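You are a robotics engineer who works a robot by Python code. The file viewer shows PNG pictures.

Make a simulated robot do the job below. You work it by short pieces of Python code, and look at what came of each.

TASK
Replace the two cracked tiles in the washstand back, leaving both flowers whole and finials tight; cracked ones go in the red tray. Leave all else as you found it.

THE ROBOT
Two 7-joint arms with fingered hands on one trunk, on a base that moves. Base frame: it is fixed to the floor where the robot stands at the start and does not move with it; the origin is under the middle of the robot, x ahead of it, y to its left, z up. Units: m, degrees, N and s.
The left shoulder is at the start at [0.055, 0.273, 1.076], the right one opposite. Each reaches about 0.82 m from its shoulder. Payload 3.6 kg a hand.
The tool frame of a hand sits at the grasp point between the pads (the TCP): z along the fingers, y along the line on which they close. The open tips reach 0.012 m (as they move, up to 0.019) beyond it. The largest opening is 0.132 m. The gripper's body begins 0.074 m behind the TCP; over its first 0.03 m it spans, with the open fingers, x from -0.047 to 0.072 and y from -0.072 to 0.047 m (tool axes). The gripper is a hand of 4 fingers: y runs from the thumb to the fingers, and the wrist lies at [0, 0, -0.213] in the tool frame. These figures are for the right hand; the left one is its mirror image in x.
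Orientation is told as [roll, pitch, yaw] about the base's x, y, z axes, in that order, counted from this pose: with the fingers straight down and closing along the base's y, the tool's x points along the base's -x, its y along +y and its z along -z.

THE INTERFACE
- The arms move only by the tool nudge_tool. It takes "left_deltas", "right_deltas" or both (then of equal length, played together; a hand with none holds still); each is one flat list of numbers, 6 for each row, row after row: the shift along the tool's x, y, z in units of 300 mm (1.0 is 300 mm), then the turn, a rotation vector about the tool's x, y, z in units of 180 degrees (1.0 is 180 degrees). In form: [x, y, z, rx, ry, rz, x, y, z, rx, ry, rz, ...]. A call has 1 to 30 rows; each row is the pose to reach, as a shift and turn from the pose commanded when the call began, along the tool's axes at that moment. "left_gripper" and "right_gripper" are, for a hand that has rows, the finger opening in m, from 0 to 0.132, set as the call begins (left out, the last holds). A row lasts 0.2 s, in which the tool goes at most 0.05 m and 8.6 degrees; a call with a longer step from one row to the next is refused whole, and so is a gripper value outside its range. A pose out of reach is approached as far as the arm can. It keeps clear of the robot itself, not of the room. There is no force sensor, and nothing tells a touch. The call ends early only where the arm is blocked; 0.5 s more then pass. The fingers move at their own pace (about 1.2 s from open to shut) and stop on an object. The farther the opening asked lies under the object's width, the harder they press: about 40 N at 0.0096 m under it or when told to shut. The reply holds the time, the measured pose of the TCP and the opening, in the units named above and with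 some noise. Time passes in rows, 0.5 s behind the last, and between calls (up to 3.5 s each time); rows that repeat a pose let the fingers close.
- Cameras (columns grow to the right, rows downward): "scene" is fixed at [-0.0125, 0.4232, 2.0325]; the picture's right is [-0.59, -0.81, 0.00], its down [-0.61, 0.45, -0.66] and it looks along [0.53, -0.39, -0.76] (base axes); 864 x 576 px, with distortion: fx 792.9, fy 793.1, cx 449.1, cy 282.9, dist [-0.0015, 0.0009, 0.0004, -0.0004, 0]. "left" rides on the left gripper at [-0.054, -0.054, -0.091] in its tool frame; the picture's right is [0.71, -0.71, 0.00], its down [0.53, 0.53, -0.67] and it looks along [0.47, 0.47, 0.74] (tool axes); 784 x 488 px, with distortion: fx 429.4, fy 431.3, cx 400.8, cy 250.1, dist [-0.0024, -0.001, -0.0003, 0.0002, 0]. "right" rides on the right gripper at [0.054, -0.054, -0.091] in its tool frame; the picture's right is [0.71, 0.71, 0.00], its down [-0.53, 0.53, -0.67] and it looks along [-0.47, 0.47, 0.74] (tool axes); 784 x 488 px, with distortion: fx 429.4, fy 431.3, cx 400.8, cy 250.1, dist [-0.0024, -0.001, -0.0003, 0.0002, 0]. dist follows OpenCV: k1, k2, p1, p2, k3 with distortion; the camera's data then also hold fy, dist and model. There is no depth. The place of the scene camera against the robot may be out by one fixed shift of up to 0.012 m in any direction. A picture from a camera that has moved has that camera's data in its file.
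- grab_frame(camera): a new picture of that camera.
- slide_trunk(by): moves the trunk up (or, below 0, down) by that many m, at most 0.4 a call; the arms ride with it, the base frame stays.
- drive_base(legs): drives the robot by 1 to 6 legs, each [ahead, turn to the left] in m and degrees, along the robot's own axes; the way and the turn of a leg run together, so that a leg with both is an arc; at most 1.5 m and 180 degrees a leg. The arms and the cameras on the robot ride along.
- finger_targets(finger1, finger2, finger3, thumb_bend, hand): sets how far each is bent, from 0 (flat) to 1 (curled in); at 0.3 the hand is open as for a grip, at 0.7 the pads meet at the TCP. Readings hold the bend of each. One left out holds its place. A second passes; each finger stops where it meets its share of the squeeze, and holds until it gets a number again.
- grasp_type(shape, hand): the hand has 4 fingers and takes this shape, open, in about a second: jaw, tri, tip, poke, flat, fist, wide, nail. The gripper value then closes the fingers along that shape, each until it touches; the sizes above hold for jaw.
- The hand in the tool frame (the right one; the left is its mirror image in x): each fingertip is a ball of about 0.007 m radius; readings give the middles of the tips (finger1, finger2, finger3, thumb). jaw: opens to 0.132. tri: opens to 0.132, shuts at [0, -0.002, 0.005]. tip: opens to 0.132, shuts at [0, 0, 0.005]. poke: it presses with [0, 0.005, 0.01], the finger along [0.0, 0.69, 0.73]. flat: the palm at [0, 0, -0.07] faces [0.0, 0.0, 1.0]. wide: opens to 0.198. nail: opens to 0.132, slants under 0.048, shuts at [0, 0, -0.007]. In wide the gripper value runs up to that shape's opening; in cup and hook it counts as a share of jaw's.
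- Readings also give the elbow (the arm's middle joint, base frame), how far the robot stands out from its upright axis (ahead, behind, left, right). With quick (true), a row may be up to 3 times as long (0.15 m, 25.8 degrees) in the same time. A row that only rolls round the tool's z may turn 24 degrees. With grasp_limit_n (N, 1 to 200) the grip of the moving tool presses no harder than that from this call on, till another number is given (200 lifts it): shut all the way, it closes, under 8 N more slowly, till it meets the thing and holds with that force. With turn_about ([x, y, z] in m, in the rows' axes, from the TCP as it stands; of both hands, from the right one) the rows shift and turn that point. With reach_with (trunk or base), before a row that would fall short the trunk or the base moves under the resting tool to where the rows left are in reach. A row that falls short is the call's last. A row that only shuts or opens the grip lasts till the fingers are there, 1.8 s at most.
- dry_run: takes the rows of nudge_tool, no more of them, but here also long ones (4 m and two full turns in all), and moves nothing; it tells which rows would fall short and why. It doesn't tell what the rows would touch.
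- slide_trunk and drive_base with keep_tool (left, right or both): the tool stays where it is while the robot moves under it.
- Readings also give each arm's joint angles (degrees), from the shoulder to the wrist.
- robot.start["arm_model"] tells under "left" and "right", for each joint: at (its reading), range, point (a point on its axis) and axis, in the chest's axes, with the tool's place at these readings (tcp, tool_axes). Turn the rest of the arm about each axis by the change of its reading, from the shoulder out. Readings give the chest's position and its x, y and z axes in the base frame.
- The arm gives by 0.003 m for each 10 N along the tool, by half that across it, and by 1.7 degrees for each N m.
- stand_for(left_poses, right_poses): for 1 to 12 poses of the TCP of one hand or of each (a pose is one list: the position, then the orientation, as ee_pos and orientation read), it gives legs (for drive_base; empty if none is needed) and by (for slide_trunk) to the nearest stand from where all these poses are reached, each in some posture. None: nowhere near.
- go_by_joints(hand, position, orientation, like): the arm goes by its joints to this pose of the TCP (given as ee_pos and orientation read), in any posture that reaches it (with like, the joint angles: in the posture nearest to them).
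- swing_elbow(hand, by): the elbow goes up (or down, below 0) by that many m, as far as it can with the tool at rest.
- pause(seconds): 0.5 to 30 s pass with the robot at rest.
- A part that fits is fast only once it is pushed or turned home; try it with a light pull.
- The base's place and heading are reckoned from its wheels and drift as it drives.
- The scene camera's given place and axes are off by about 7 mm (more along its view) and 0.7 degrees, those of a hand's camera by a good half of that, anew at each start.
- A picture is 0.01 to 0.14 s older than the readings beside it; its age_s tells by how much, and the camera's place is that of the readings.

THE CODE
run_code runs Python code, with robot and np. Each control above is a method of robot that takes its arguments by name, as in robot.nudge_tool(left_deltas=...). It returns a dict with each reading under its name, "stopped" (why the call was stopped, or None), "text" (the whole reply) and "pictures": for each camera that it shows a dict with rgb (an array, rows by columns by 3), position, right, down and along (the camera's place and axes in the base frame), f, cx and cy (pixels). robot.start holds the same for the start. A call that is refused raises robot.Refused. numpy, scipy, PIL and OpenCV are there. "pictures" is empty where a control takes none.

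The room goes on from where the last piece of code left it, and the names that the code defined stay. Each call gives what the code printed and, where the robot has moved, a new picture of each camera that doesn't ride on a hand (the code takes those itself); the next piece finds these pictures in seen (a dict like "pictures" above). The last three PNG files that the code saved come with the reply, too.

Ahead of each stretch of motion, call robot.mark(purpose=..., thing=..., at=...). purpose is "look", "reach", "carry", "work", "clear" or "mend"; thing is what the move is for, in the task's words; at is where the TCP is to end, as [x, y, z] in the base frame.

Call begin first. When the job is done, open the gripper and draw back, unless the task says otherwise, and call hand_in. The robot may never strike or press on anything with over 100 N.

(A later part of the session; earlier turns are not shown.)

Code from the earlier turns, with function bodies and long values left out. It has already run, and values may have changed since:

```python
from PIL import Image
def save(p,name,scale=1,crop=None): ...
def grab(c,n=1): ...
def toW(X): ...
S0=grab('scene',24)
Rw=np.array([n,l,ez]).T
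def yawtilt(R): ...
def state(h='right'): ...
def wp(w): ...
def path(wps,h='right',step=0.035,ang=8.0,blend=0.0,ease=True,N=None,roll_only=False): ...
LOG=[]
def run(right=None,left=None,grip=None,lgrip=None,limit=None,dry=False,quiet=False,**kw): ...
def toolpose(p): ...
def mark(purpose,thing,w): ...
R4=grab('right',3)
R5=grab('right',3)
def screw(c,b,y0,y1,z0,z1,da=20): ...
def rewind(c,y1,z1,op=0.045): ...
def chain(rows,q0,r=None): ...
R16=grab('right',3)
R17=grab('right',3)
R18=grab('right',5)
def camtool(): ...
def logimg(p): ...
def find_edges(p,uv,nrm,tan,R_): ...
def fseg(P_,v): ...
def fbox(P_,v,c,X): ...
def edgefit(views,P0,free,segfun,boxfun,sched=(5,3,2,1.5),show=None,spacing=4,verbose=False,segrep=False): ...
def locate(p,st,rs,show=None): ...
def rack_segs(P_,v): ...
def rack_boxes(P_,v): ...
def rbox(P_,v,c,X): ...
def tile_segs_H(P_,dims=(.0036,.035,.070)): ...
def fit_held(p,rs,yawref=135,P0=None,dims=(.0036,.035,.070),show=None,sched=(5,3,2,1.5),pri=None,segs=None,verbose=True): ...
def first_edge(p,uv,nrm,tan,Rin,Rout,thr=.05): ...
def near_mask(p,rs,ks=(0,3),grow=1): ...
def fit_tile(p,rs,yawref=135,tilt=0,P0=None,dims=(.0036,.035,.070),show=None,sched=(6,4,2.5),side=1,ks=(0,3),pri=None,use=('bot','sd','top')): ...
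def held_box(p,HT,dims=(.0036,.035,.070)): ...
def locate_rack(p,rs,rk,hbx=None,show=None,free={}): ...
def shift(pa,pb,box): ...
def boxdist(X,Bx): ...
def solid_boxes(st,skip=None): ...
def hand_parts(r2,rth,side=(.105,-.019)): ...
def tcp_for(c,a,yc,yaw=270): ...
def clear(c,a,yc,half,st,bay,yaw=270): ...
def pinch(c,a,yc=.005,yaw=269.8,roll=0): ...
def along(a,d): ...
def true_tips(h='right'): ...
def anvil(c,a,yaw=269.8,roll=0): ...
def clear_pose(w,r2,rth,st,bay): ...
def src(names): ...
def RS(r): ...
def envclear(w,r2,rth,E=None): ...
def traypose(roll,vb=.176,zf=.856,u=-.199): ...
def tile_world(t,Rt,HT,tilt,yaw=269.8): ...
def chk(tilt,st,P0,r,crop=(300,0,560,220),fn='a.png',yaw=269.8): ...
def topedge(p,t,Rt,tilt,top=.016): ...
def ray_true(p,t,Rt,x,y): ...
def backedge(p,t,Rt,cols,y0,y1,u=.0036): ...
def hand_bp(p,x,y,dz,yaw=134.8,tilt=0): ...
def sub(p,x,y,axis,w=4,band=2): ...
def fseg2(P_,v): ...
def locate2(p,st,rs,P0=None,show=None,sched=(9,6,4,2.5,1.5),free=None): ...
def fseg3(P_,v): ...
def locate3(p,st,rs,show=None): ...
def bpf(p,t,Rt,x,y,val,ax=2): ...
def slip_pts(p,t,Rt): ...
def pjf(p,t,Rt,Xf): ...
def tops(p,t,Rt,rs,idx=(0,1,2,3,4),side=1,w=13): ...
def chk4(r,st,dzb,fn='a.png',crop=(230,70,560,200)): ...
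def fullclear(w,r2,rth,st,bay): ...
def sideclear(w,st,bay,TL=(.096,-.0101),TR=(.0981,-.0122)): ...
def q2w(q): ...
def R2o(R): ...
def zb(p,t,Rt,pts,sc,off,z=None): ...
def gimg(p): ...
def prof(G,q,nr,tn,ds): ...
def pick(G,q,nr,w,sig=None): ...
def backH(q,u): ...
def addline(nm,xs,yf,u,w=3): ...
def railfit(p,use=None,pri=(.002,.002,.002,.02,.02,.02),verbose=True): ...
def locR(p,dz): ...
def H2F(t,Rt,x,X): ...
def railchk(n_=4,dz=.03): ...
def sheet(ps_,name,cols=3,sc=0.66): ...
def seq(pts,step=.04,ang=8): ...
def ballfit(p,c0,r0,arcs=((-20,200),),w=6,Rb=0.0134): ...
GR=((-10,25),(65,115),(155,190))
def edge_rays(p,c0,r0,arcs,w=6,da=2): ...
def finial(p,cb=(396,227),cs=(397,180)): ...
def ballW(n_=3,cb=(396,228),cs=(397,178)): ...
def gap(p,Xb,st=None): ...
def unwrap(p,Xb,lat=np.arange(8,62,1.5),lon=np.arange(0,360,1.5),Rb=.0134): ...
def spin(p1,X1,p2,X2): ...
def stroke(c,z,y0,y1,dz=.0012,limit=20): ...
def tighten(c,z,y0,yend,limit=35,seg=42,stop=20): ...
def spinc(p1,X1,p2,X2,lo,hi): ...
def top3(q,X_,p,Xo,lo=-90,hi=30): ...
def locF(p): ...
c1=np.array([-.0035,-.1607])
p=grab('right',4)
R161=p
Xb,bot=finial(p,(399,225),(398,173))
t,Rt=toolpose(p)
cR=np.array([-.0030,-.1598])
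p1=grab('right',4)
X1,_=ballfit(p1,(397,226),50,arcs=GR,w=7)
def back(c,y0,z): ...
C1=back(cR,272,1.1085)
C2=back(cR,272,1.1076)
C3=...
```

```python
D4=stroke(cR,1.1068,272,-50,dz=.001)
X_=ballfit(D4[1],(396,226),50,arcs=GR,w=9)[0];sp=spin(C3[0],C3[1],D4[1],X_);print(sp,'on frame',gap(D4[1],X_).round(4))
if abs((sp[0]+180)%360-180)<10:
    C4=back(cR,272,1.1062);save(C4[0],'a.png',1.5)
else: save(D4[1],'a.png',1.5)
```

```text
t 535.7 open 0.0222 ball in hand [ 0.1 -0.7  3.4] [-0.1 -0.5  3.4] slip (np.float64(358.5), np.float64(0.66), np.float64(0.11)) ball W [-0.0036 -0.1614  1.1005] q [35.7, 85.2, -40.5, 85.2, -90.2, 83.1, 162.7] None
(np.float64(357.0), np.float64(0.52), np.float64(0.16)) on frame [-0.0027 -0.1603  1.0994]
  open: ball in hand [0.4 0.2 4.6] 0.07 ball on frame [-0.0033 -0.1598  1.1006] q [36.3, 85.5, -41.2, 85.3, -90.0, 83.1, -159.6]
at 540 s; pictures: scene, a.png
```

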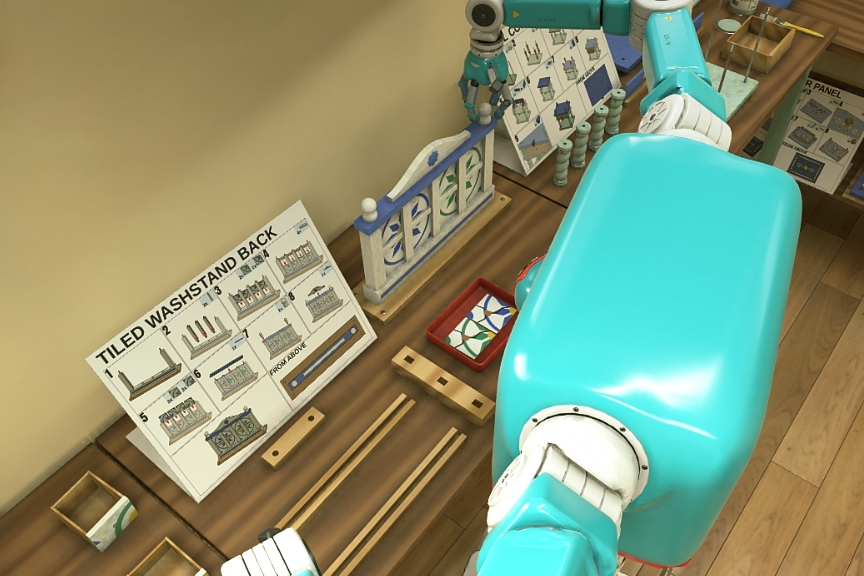

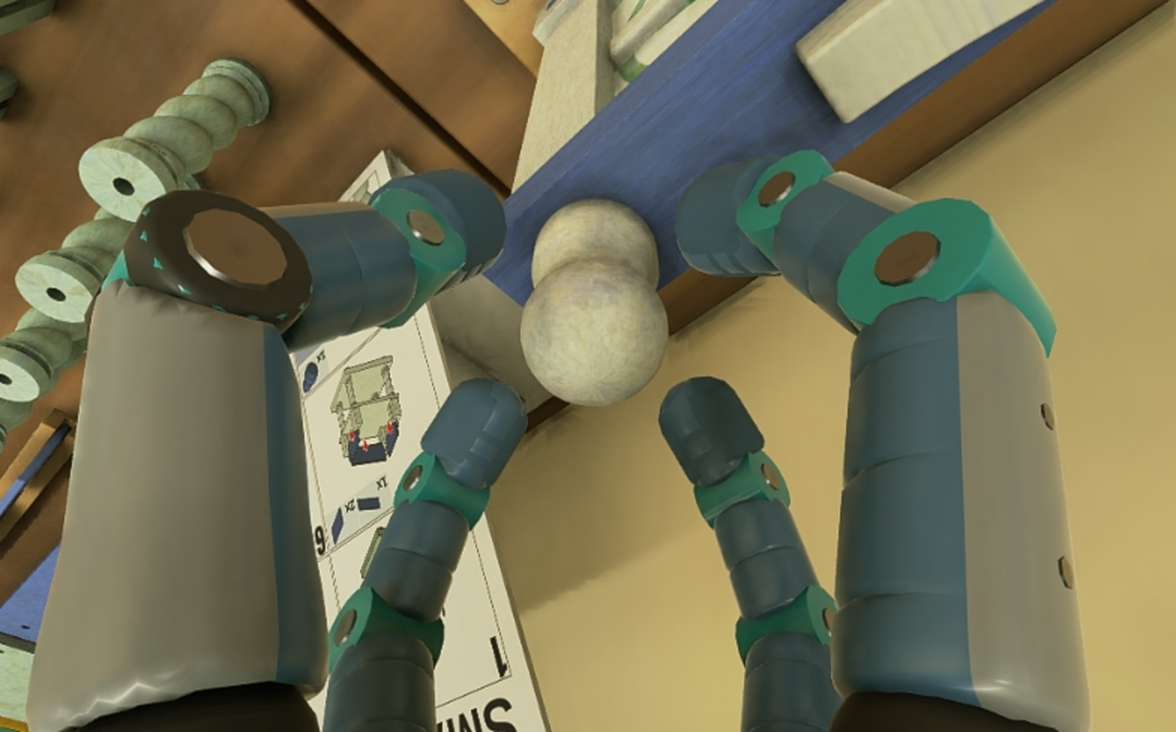

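```python
z=1.1055
r=run([wp((cR[0],cR[1],z,272))],grip=0,limit=45,quiet=True)
p0=grab('right',4);X0,_=ballfit(p0,(396,226),49,arcs=GR,w=7);y=272;TR=[(y,p0,X0)];print('open',r['right_opening'],(X0*1e3).round(1))
for seg in (42,42,42,42,42,32,21,21,21,17):
    r=run(screw(cR,(0,0),y,y-seg,z,z,da=21 if seg>21 else 11),quiet=True);y-=seg
    p1=grab('right',4);X1,e=ballfit(p1,(397,226),49,arcs=GR,w=9);sl,cf=top3(p0,X0,p1,X1,-60,20);t,Rt=toolpose(p1);ym,ln=yawtilt(Rw.T@Rt)
    print('yaw',y,'wind-up',round((ym-y+180)%360-180,2),'slip',sl,cf,'ball',(X1*1e3).round(1),'open',r['right_opening'],r['stopped']);TR.append((y,p1,X1))
    if abs(sl)>5 or r['stopped'] or cf<.25: break
save(p1,'a.png',1.5)
```

```text
open 0.0227 [ 0.1 -0.8  1. ]
yaw 230 wind-up -0.04 slip 5.5 0.19 ball [-0.8  0.3  1. ] open 0.0227 None
at 543 s; pictures: scene, a.png
```

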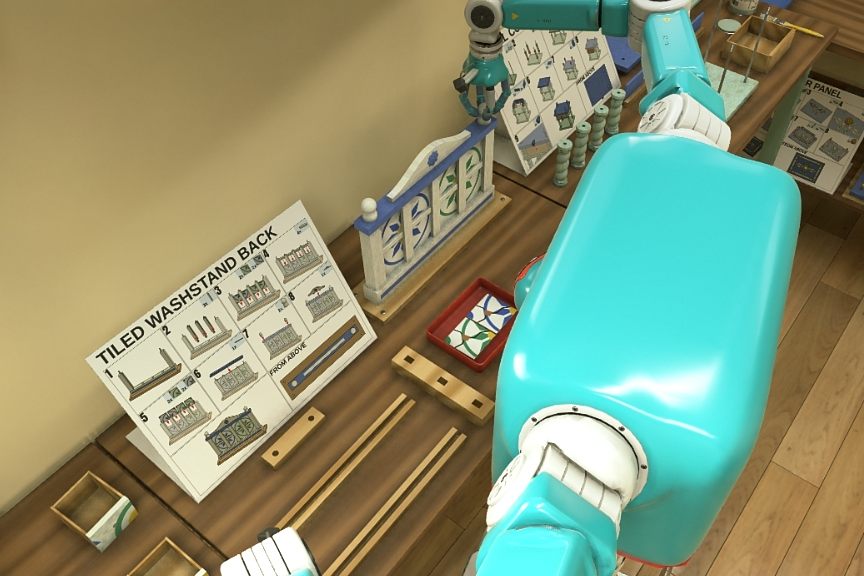

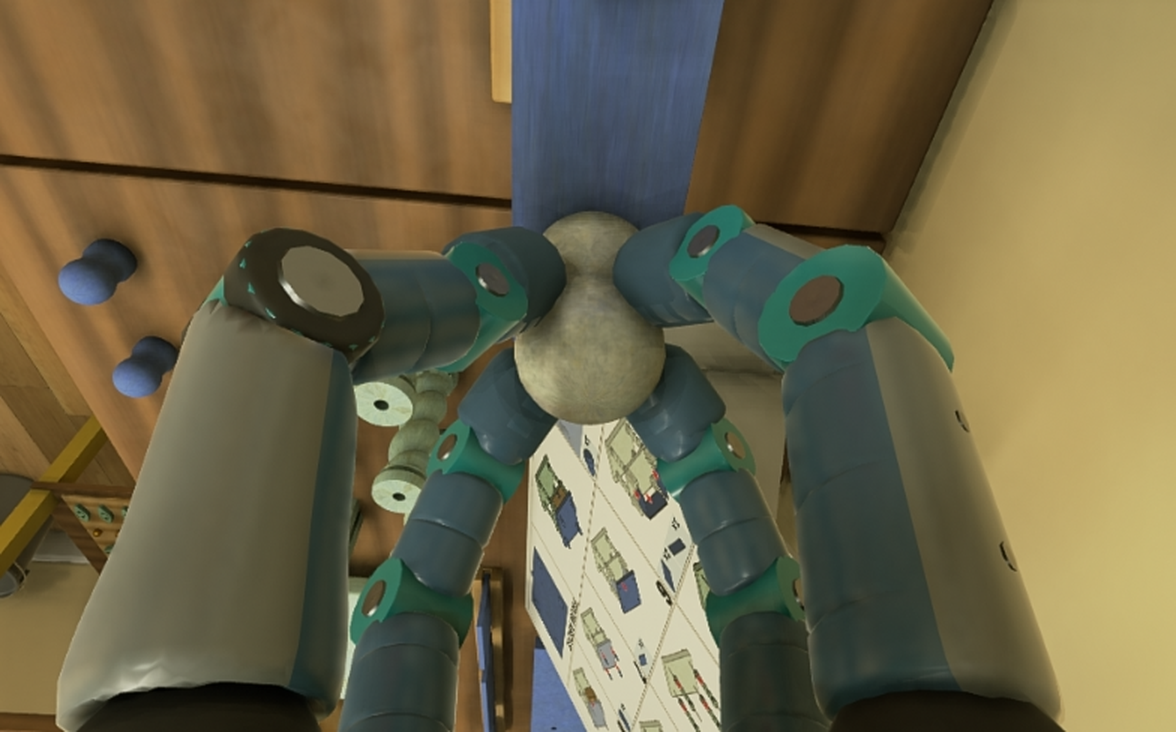

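```python
def ballpx(p,X):
    c,M=camtool();Q=(X-c)@M;return (Q[0]/Q[2]*p['f']+p['cx'],Q[1]/Q[2]*p['fy']+p['cy']),.0134/Q[2]*p['f']
def ball2(p,arcs=GR):
    best=None
    for c0 in ((396,226),(393,232),(402,228),(390,224),(408,236),(398,220)):
        X,e=ballfit(p,c0,49.5,arcs=arcs,w=7)
        for i in range(2):
            if not np.all(abs(X)<.02): break
            c1,r1=ballpx(p,X);X,e=ballfit(p,c1,r1,arcs=arcs,w=3.5)
        if np.all(abs(X)<.02) and (best is None or e<best[1]): best=(X,e)
    return best
X0,e0=ball2(p0);X1,e1=ball2(p1);print((X0*1e3).round(1),e0,(X1*1e3).round(1),e1,top3(p0,X0,p1,X1,-60,20),top3(C4[0],C4[1],p1,X1,-60,20))
```

```text
[-0.4 -0.2  0.6] 0.07168460021242384 [-0.6  0.1  0.6] 0.03305900105798204 (-0.3, 0.59) (-0.0, 0.48)
at 543 s; pictures: none, as the robot has not moved
```

```python
TR=[(272,p0,X0),(230,p1,X1)]
for seg in (42,42,42,42,32,21,21,21,17):
    r=run(screw(cR,(0,0),y,y-seg,z,z,da=21 if seg>21 else 11),quiet=True);y-=seg
    p1=grab('right',4);X1,e=ball2(p1);sl,cf=top3(p0,X0,p1,X1,-60,20);t,Rt=toolpose(p1);ym,ln=yawtilt(Rw.T@Rt)
    print('yaw',y,'wind-up',round((ym-y+180)%360-180,2),'slip',sl,cf,'ball',(X1*1e3).round(1),'open',r['right_opening'],r['stopped']);TR.append((y,p1,X1))
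    if abs(sl)>5 or r['stopped'] or cf<.25: break
save(p1,'a.png',1.5)
```

```text
yaw 188 wind-up 0.03 slip -0.1 0.65 ball [-0.9  0.2  0.9] open 0.0227 None
yaw 146 wind-up -0.21 slip -0.3 0.7 ball [-0.7  0.   0.5] open 0.0227 None
yaw 104 wind-up -0.01 slip -0.1 0.65 ball [-0.9  0.2  0.7] open 0.0227 None
yaw 62 wind-up -0.11 slip -0.9 0.64 ball [-0.6  0.2  0.4] open 0.0227 None
yaw 30 wind-up 0.71 slip -3.3 0.58 ball [-0.7  0.3  0.5] open 0.0227 None
yaw 9 wind-up 1.37 slip -6.4 0.57 ball [-0.7  0.7  0.3] open 0.0228 None
at 548 s; pictures: scene, a.png
```

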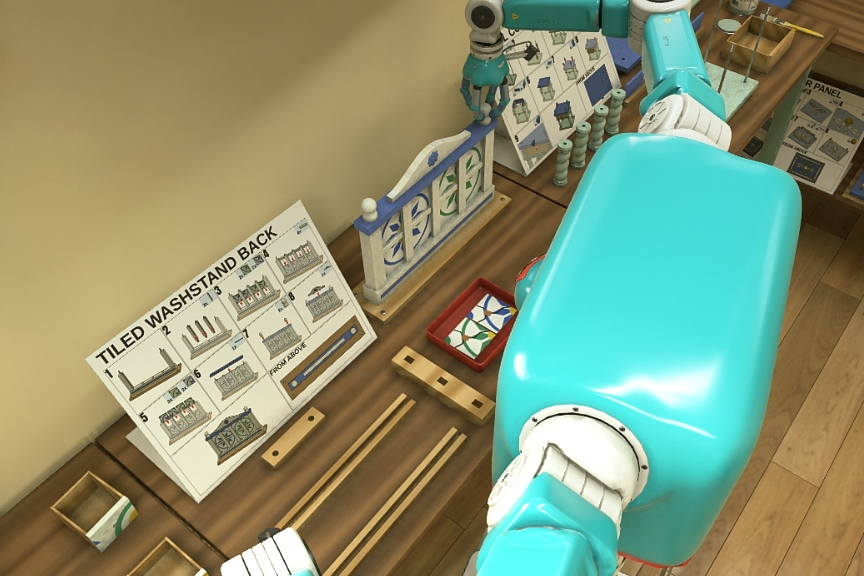

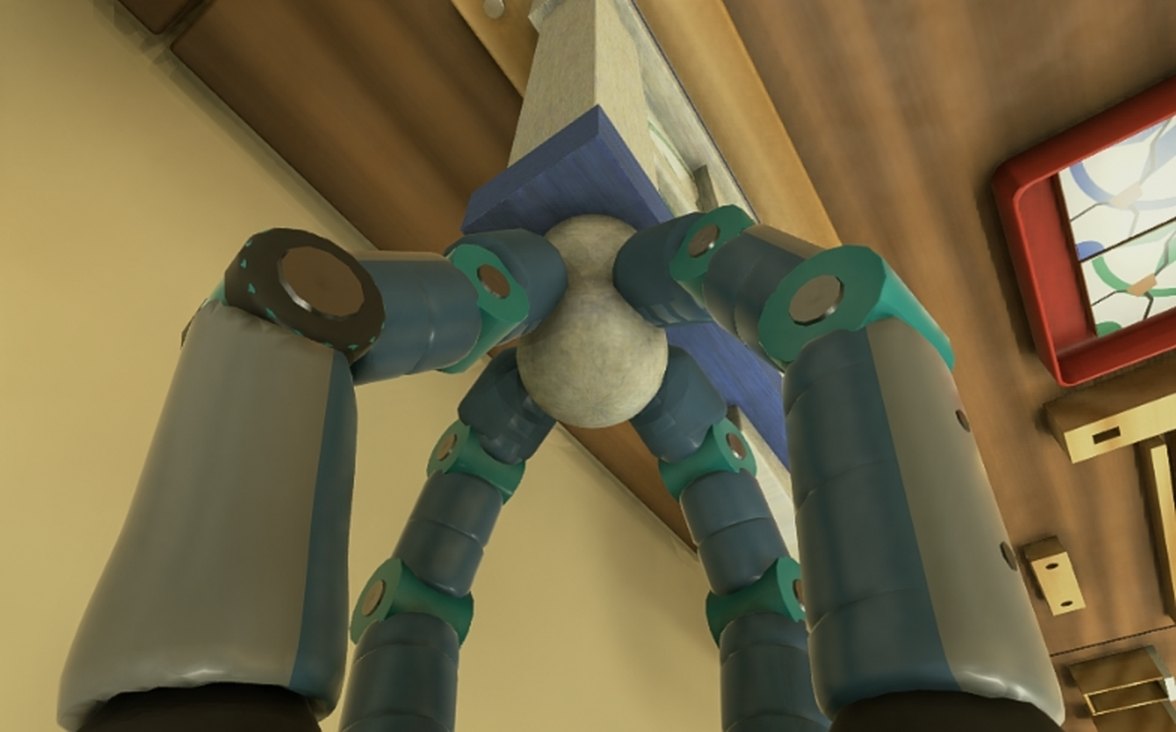

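```python
FA=((-20,200),)
X16,_=ball2(R16,FA);X17,_=ball2(R17);X18,_=ball2(R18)
print((X16*1e3).round(1),(X17*1e3).round(1),(X18*1e3).round(1))
print('R16->17',top3(R16,X16,R17,X17,-30,30),'R17->18',top3(R17,X17,R18,X18,-30,30))
X4,_=ball2(R4,((5,30),(70,110),(150,175)));X5,_=ball2(R5,((5,30),(70,110),(150,175)));print((X4*1e3).round(1),(X5*1e3).round(1),'R4->R5',top3(R4,X4,R5,X5,-30,30))
print('orig->now',spin(R16,X16,p1,X1),' hand dyaw',9+1.4+50)
print('on frame now',gap(p1,X1).round(4),'orig',gap(R16,X16).round(4),gap(R17,X17).round(4))
for r_ in LOG[:5]+LOG[20:25]: print(r_['time_s'],r_['right_opening'],r_['right_orientation'])
```

```text
[-0.3  0.8  2.9] [-0.2  0.8  2.2] [-0.3  0.7  2.3]
R16->17 (0.8, 0.53) R17->18 (0.4, 0.65)
[-1.4  4.1  7.6] [-3.2  6.2 10.8] R4->R5 (-1.4, 0.29)
orig->now (np.float64(357.0), np.float64(0.36), np.float64(0.08))  hand dyaw 60.4
on frame now [-0.0029 -0.1602  1.101 ] orig [-0.0031 -0.1601  1.1005] [-0.0031 -0.1601  1.1004]
13.5 0.0604 [0.0, 0.0, 11.1]
14.7 0.0434 [0.0, 0.1, 6.0]
16.2 0.0201 [-0.1, 0.0, 6.0]
18.9 0.0207 [0.0, 0.0, 95.8]
22.0 0.0197 [-0.2, -0.1, -29.5]
72.5 0.0451 [-0.1, 0.2, 151.3]
77.6 0.0459 [0.3, 0.0, -28.7]
78.8 0.0459 [-0.1, 0.2, -33.9]
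80.8 0.0231 [0.1, 0.3, -33.9]
83.1 0.0231 [0.0, -0.1, 151.2]
at 548 s; pictures: none, as the robot has not moved
```

```python
s=state()
mark('clear','right finial',(-.16,-.17,1.19))
r=run([s,s],grip=0.055,quiet=True)
p=grab('right',6);Xo,e=ball2(p,FA);print((Xo*1e3).round(1),e,'on frame',gap(p,Xo).round(4),'spin since grip',top3(p0,X0,p,Xo,-40,20));OR=(p,Xo);save(p,'a.png',1.5)
pr=path([(s[0],s[1],1.15,9),(-.16,-.17,1.19,-10)],step=.04,blend=.02);print(np.round(np.array(pr)[:,:4],3))
d=run(pr,dry=True);print(chain(pr,r['right_joint angles'])[-1].round(0))
```

```text
[0.  1.1 3.5] 0.062048321985135046 on frame [-0.0028 -0.16    1.1006] spin since grip (-8.2, 0.6)
[[ -0.003  -0.16    1.123   9.   ]
 [ -0.016  -0.161   1.153   7.445]
 [ -0.049  -0.163   1.162   3.407]
 [ -0.083  -0.165   1.17   -0.655]
 [ -0.116  -0.167   1.179  -4.718]
 [ -0.15   -0.169   1.187  -8.781]
 [ -0.16   -0.17    1.19  -10.   ]]
7 every row is in reach
[ 21. 130. -45. 120. -62.  58. 120.   0.]
at 549 s; pictures: scene, a.png
```

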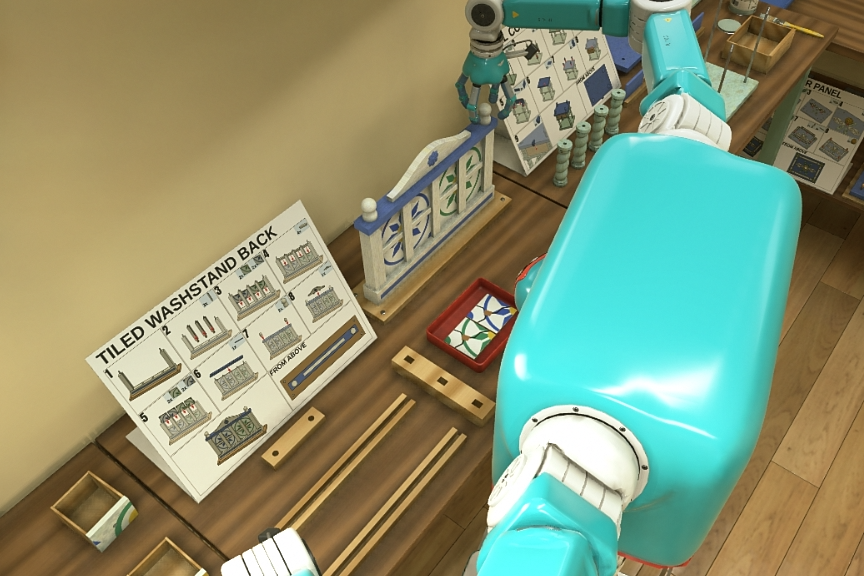

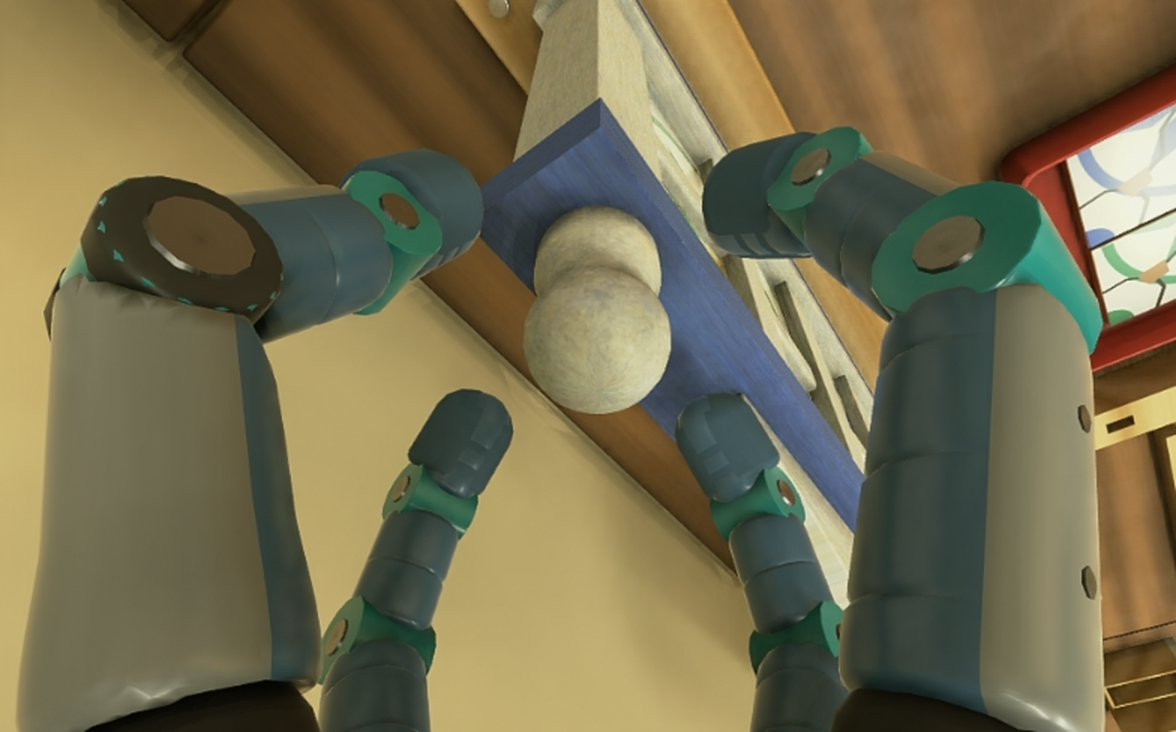

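```python
mark('clear','right finial',(-.17,-.15,1.16))
pr=path([(s[0],s[1],1.152,7),(-.17,-.15,1.16,-22)],step=.04,blend=.015);print(np.round(np.array(pr)[:,:4],3))
d=run(pr,dry=True)
if 'every row' in d['text']:
    r=run(pr,grip=0.075)
    p=grab('right',6);RF=p;save(p,'a.png',2)
    sF=grab('scene',8);save(sF,'b.png',4,crop=(330,80,570,390))
    lF=grab('left',4);save(lF,'c.png',1.5)
```

```text
[[ -0.003  -0.16    1.123   8.226]
 [ -0.016  -0.159   1.153   4.784]
 [ -0.052  -0.157   1.154  -1.447]
 [ -0.088  -0.155   1.156  -7.675]
 [ -0.123  -0.153   1.158 -13.903]
 [ -0.159  -0.151   1.159 -20.132]
 [ -0.17   -0.15    1.16  -22.   ]]
7 every row is in reach
t=551.0 cmd [ -0.17  -0.15   1.16 -22.    -0.     0.  ] 
   err mm [-0.49 -0.67 -2.47] deg [-0.09 -0.    0.08] open 0.0751 q [22.7, 126.7, -47.1, 125.2, -68.3, 55.6, 139.6]
   tips [[0.0447, -0.0003, 0.0052], [0.0004, 0.0443, 0.005], [-0.0448, -0.0004, 0.0055], [-0.0004, -0.0457, 0.0049]] [0.47, 0.47, 0.48, 0.47]
at 551 s; pictures: scene, a.png, b.png, c.png
```

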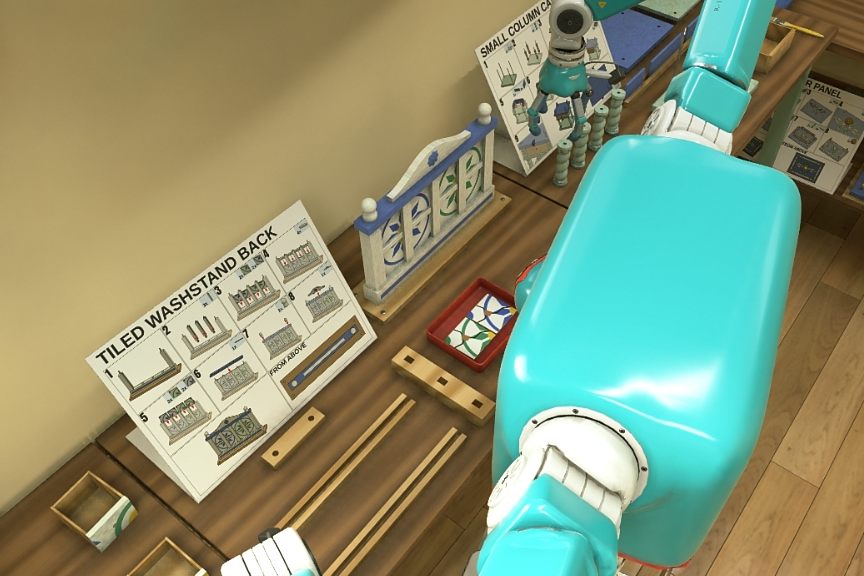

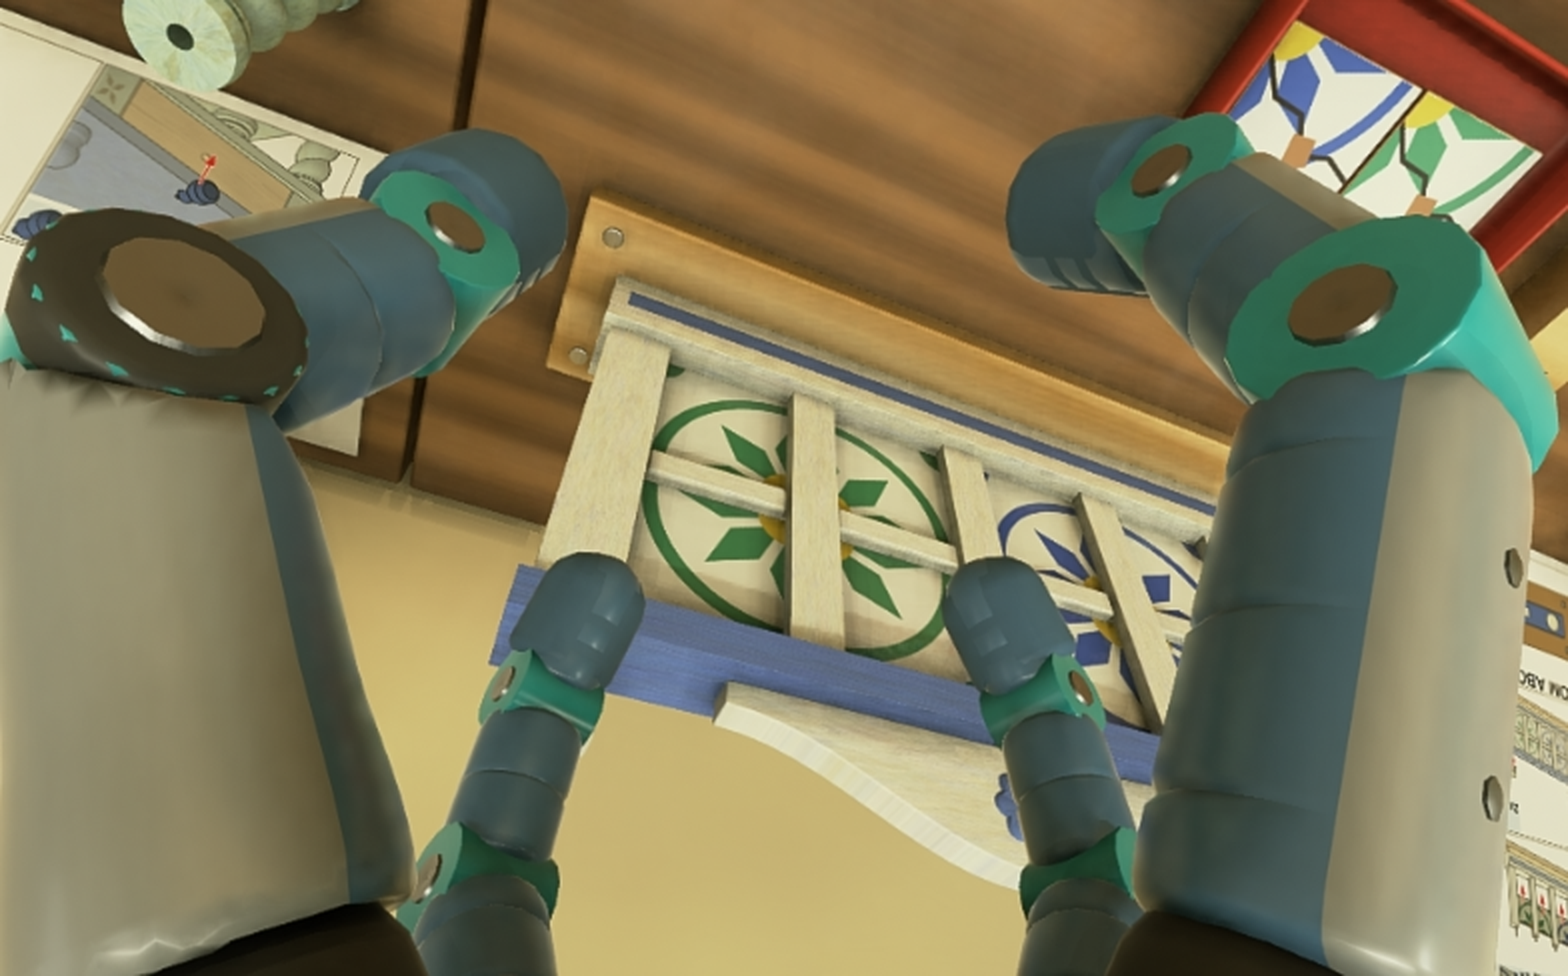

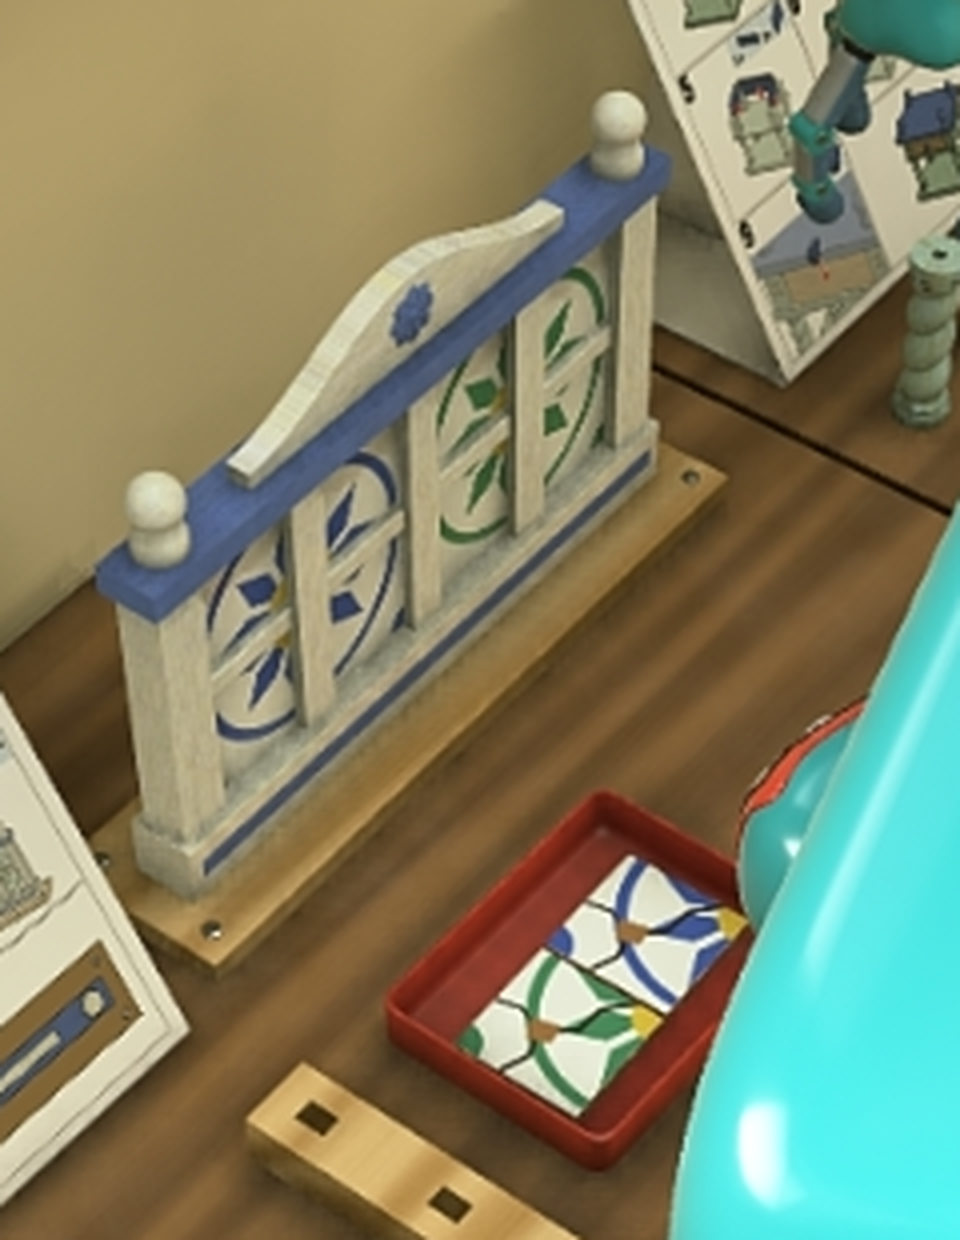

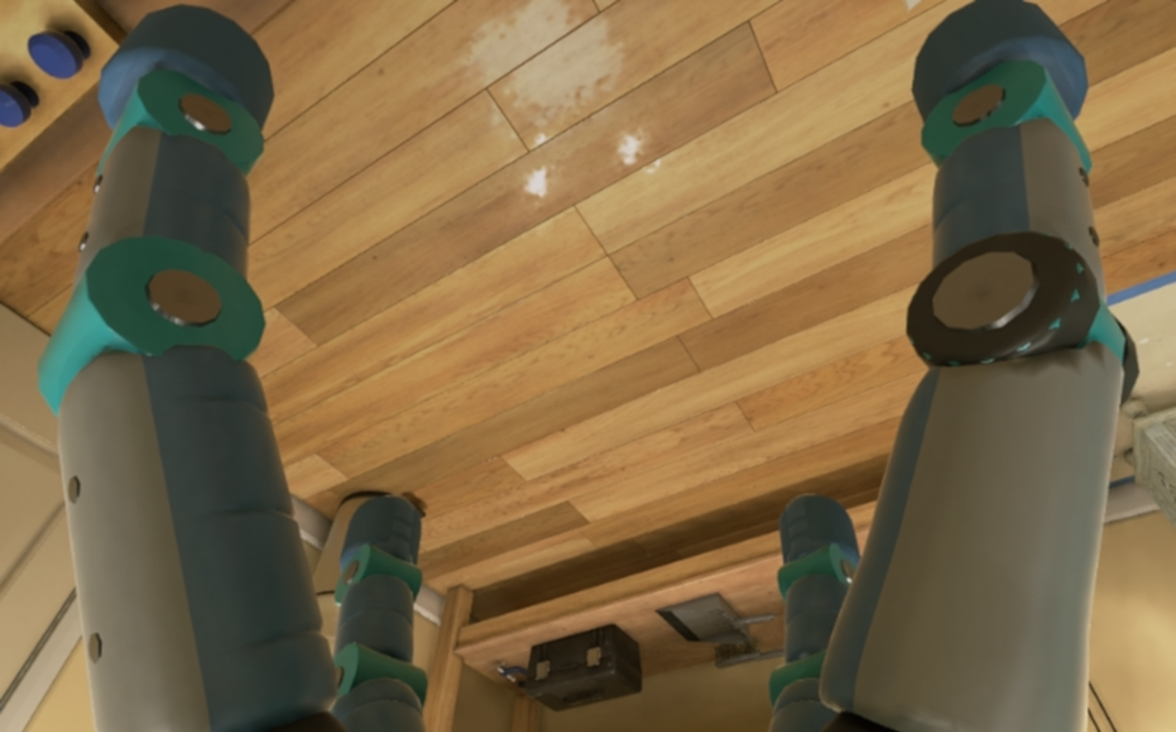

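```python
a=np.asarray(S0['rgb']).astype('uint8');b=sF['rgb']
S_=Image.new('RGB',(1728,1152));S_.paste(Image.fromarray(a),(0,0));S_.paste(Image.fromarray(b),(864,0))
df=np.abs(a.astype(float)/a.mean()*b.mean()*0+a.astype(float)-b.astype(float)).max(2);S_.paste(Image.fromarray(np.clip(df*3,0,255).astype('uint8')).convert('RGB'),(0,576))
for i,q in enumerate((a,b)): S_.paste(Image.fromarray(q).crop((345,90,515,317)).resize((432,576),Image.LANCZOS),(864+432*i,576))
S_.save('a.png')
```

```text
at 551 s; pictures: a.png
```

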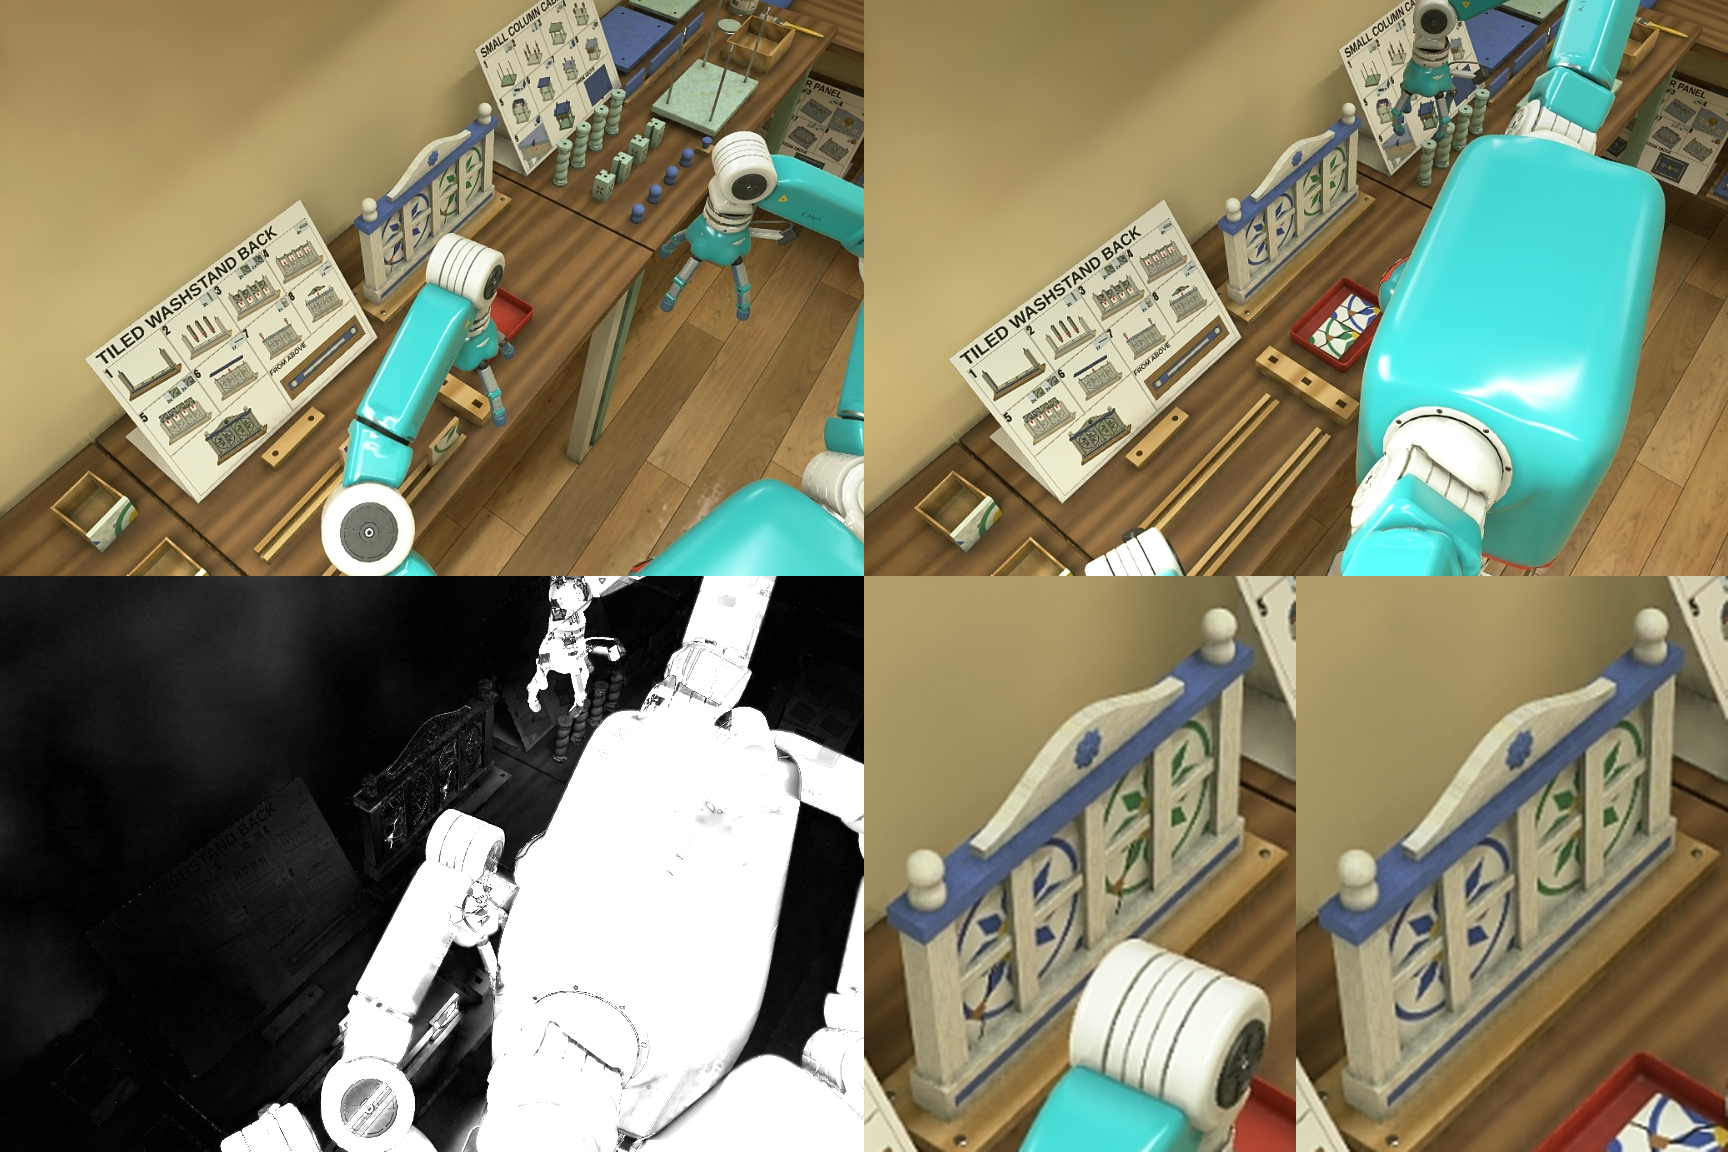

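Request:
hand_in()

```text
Handed in.
```

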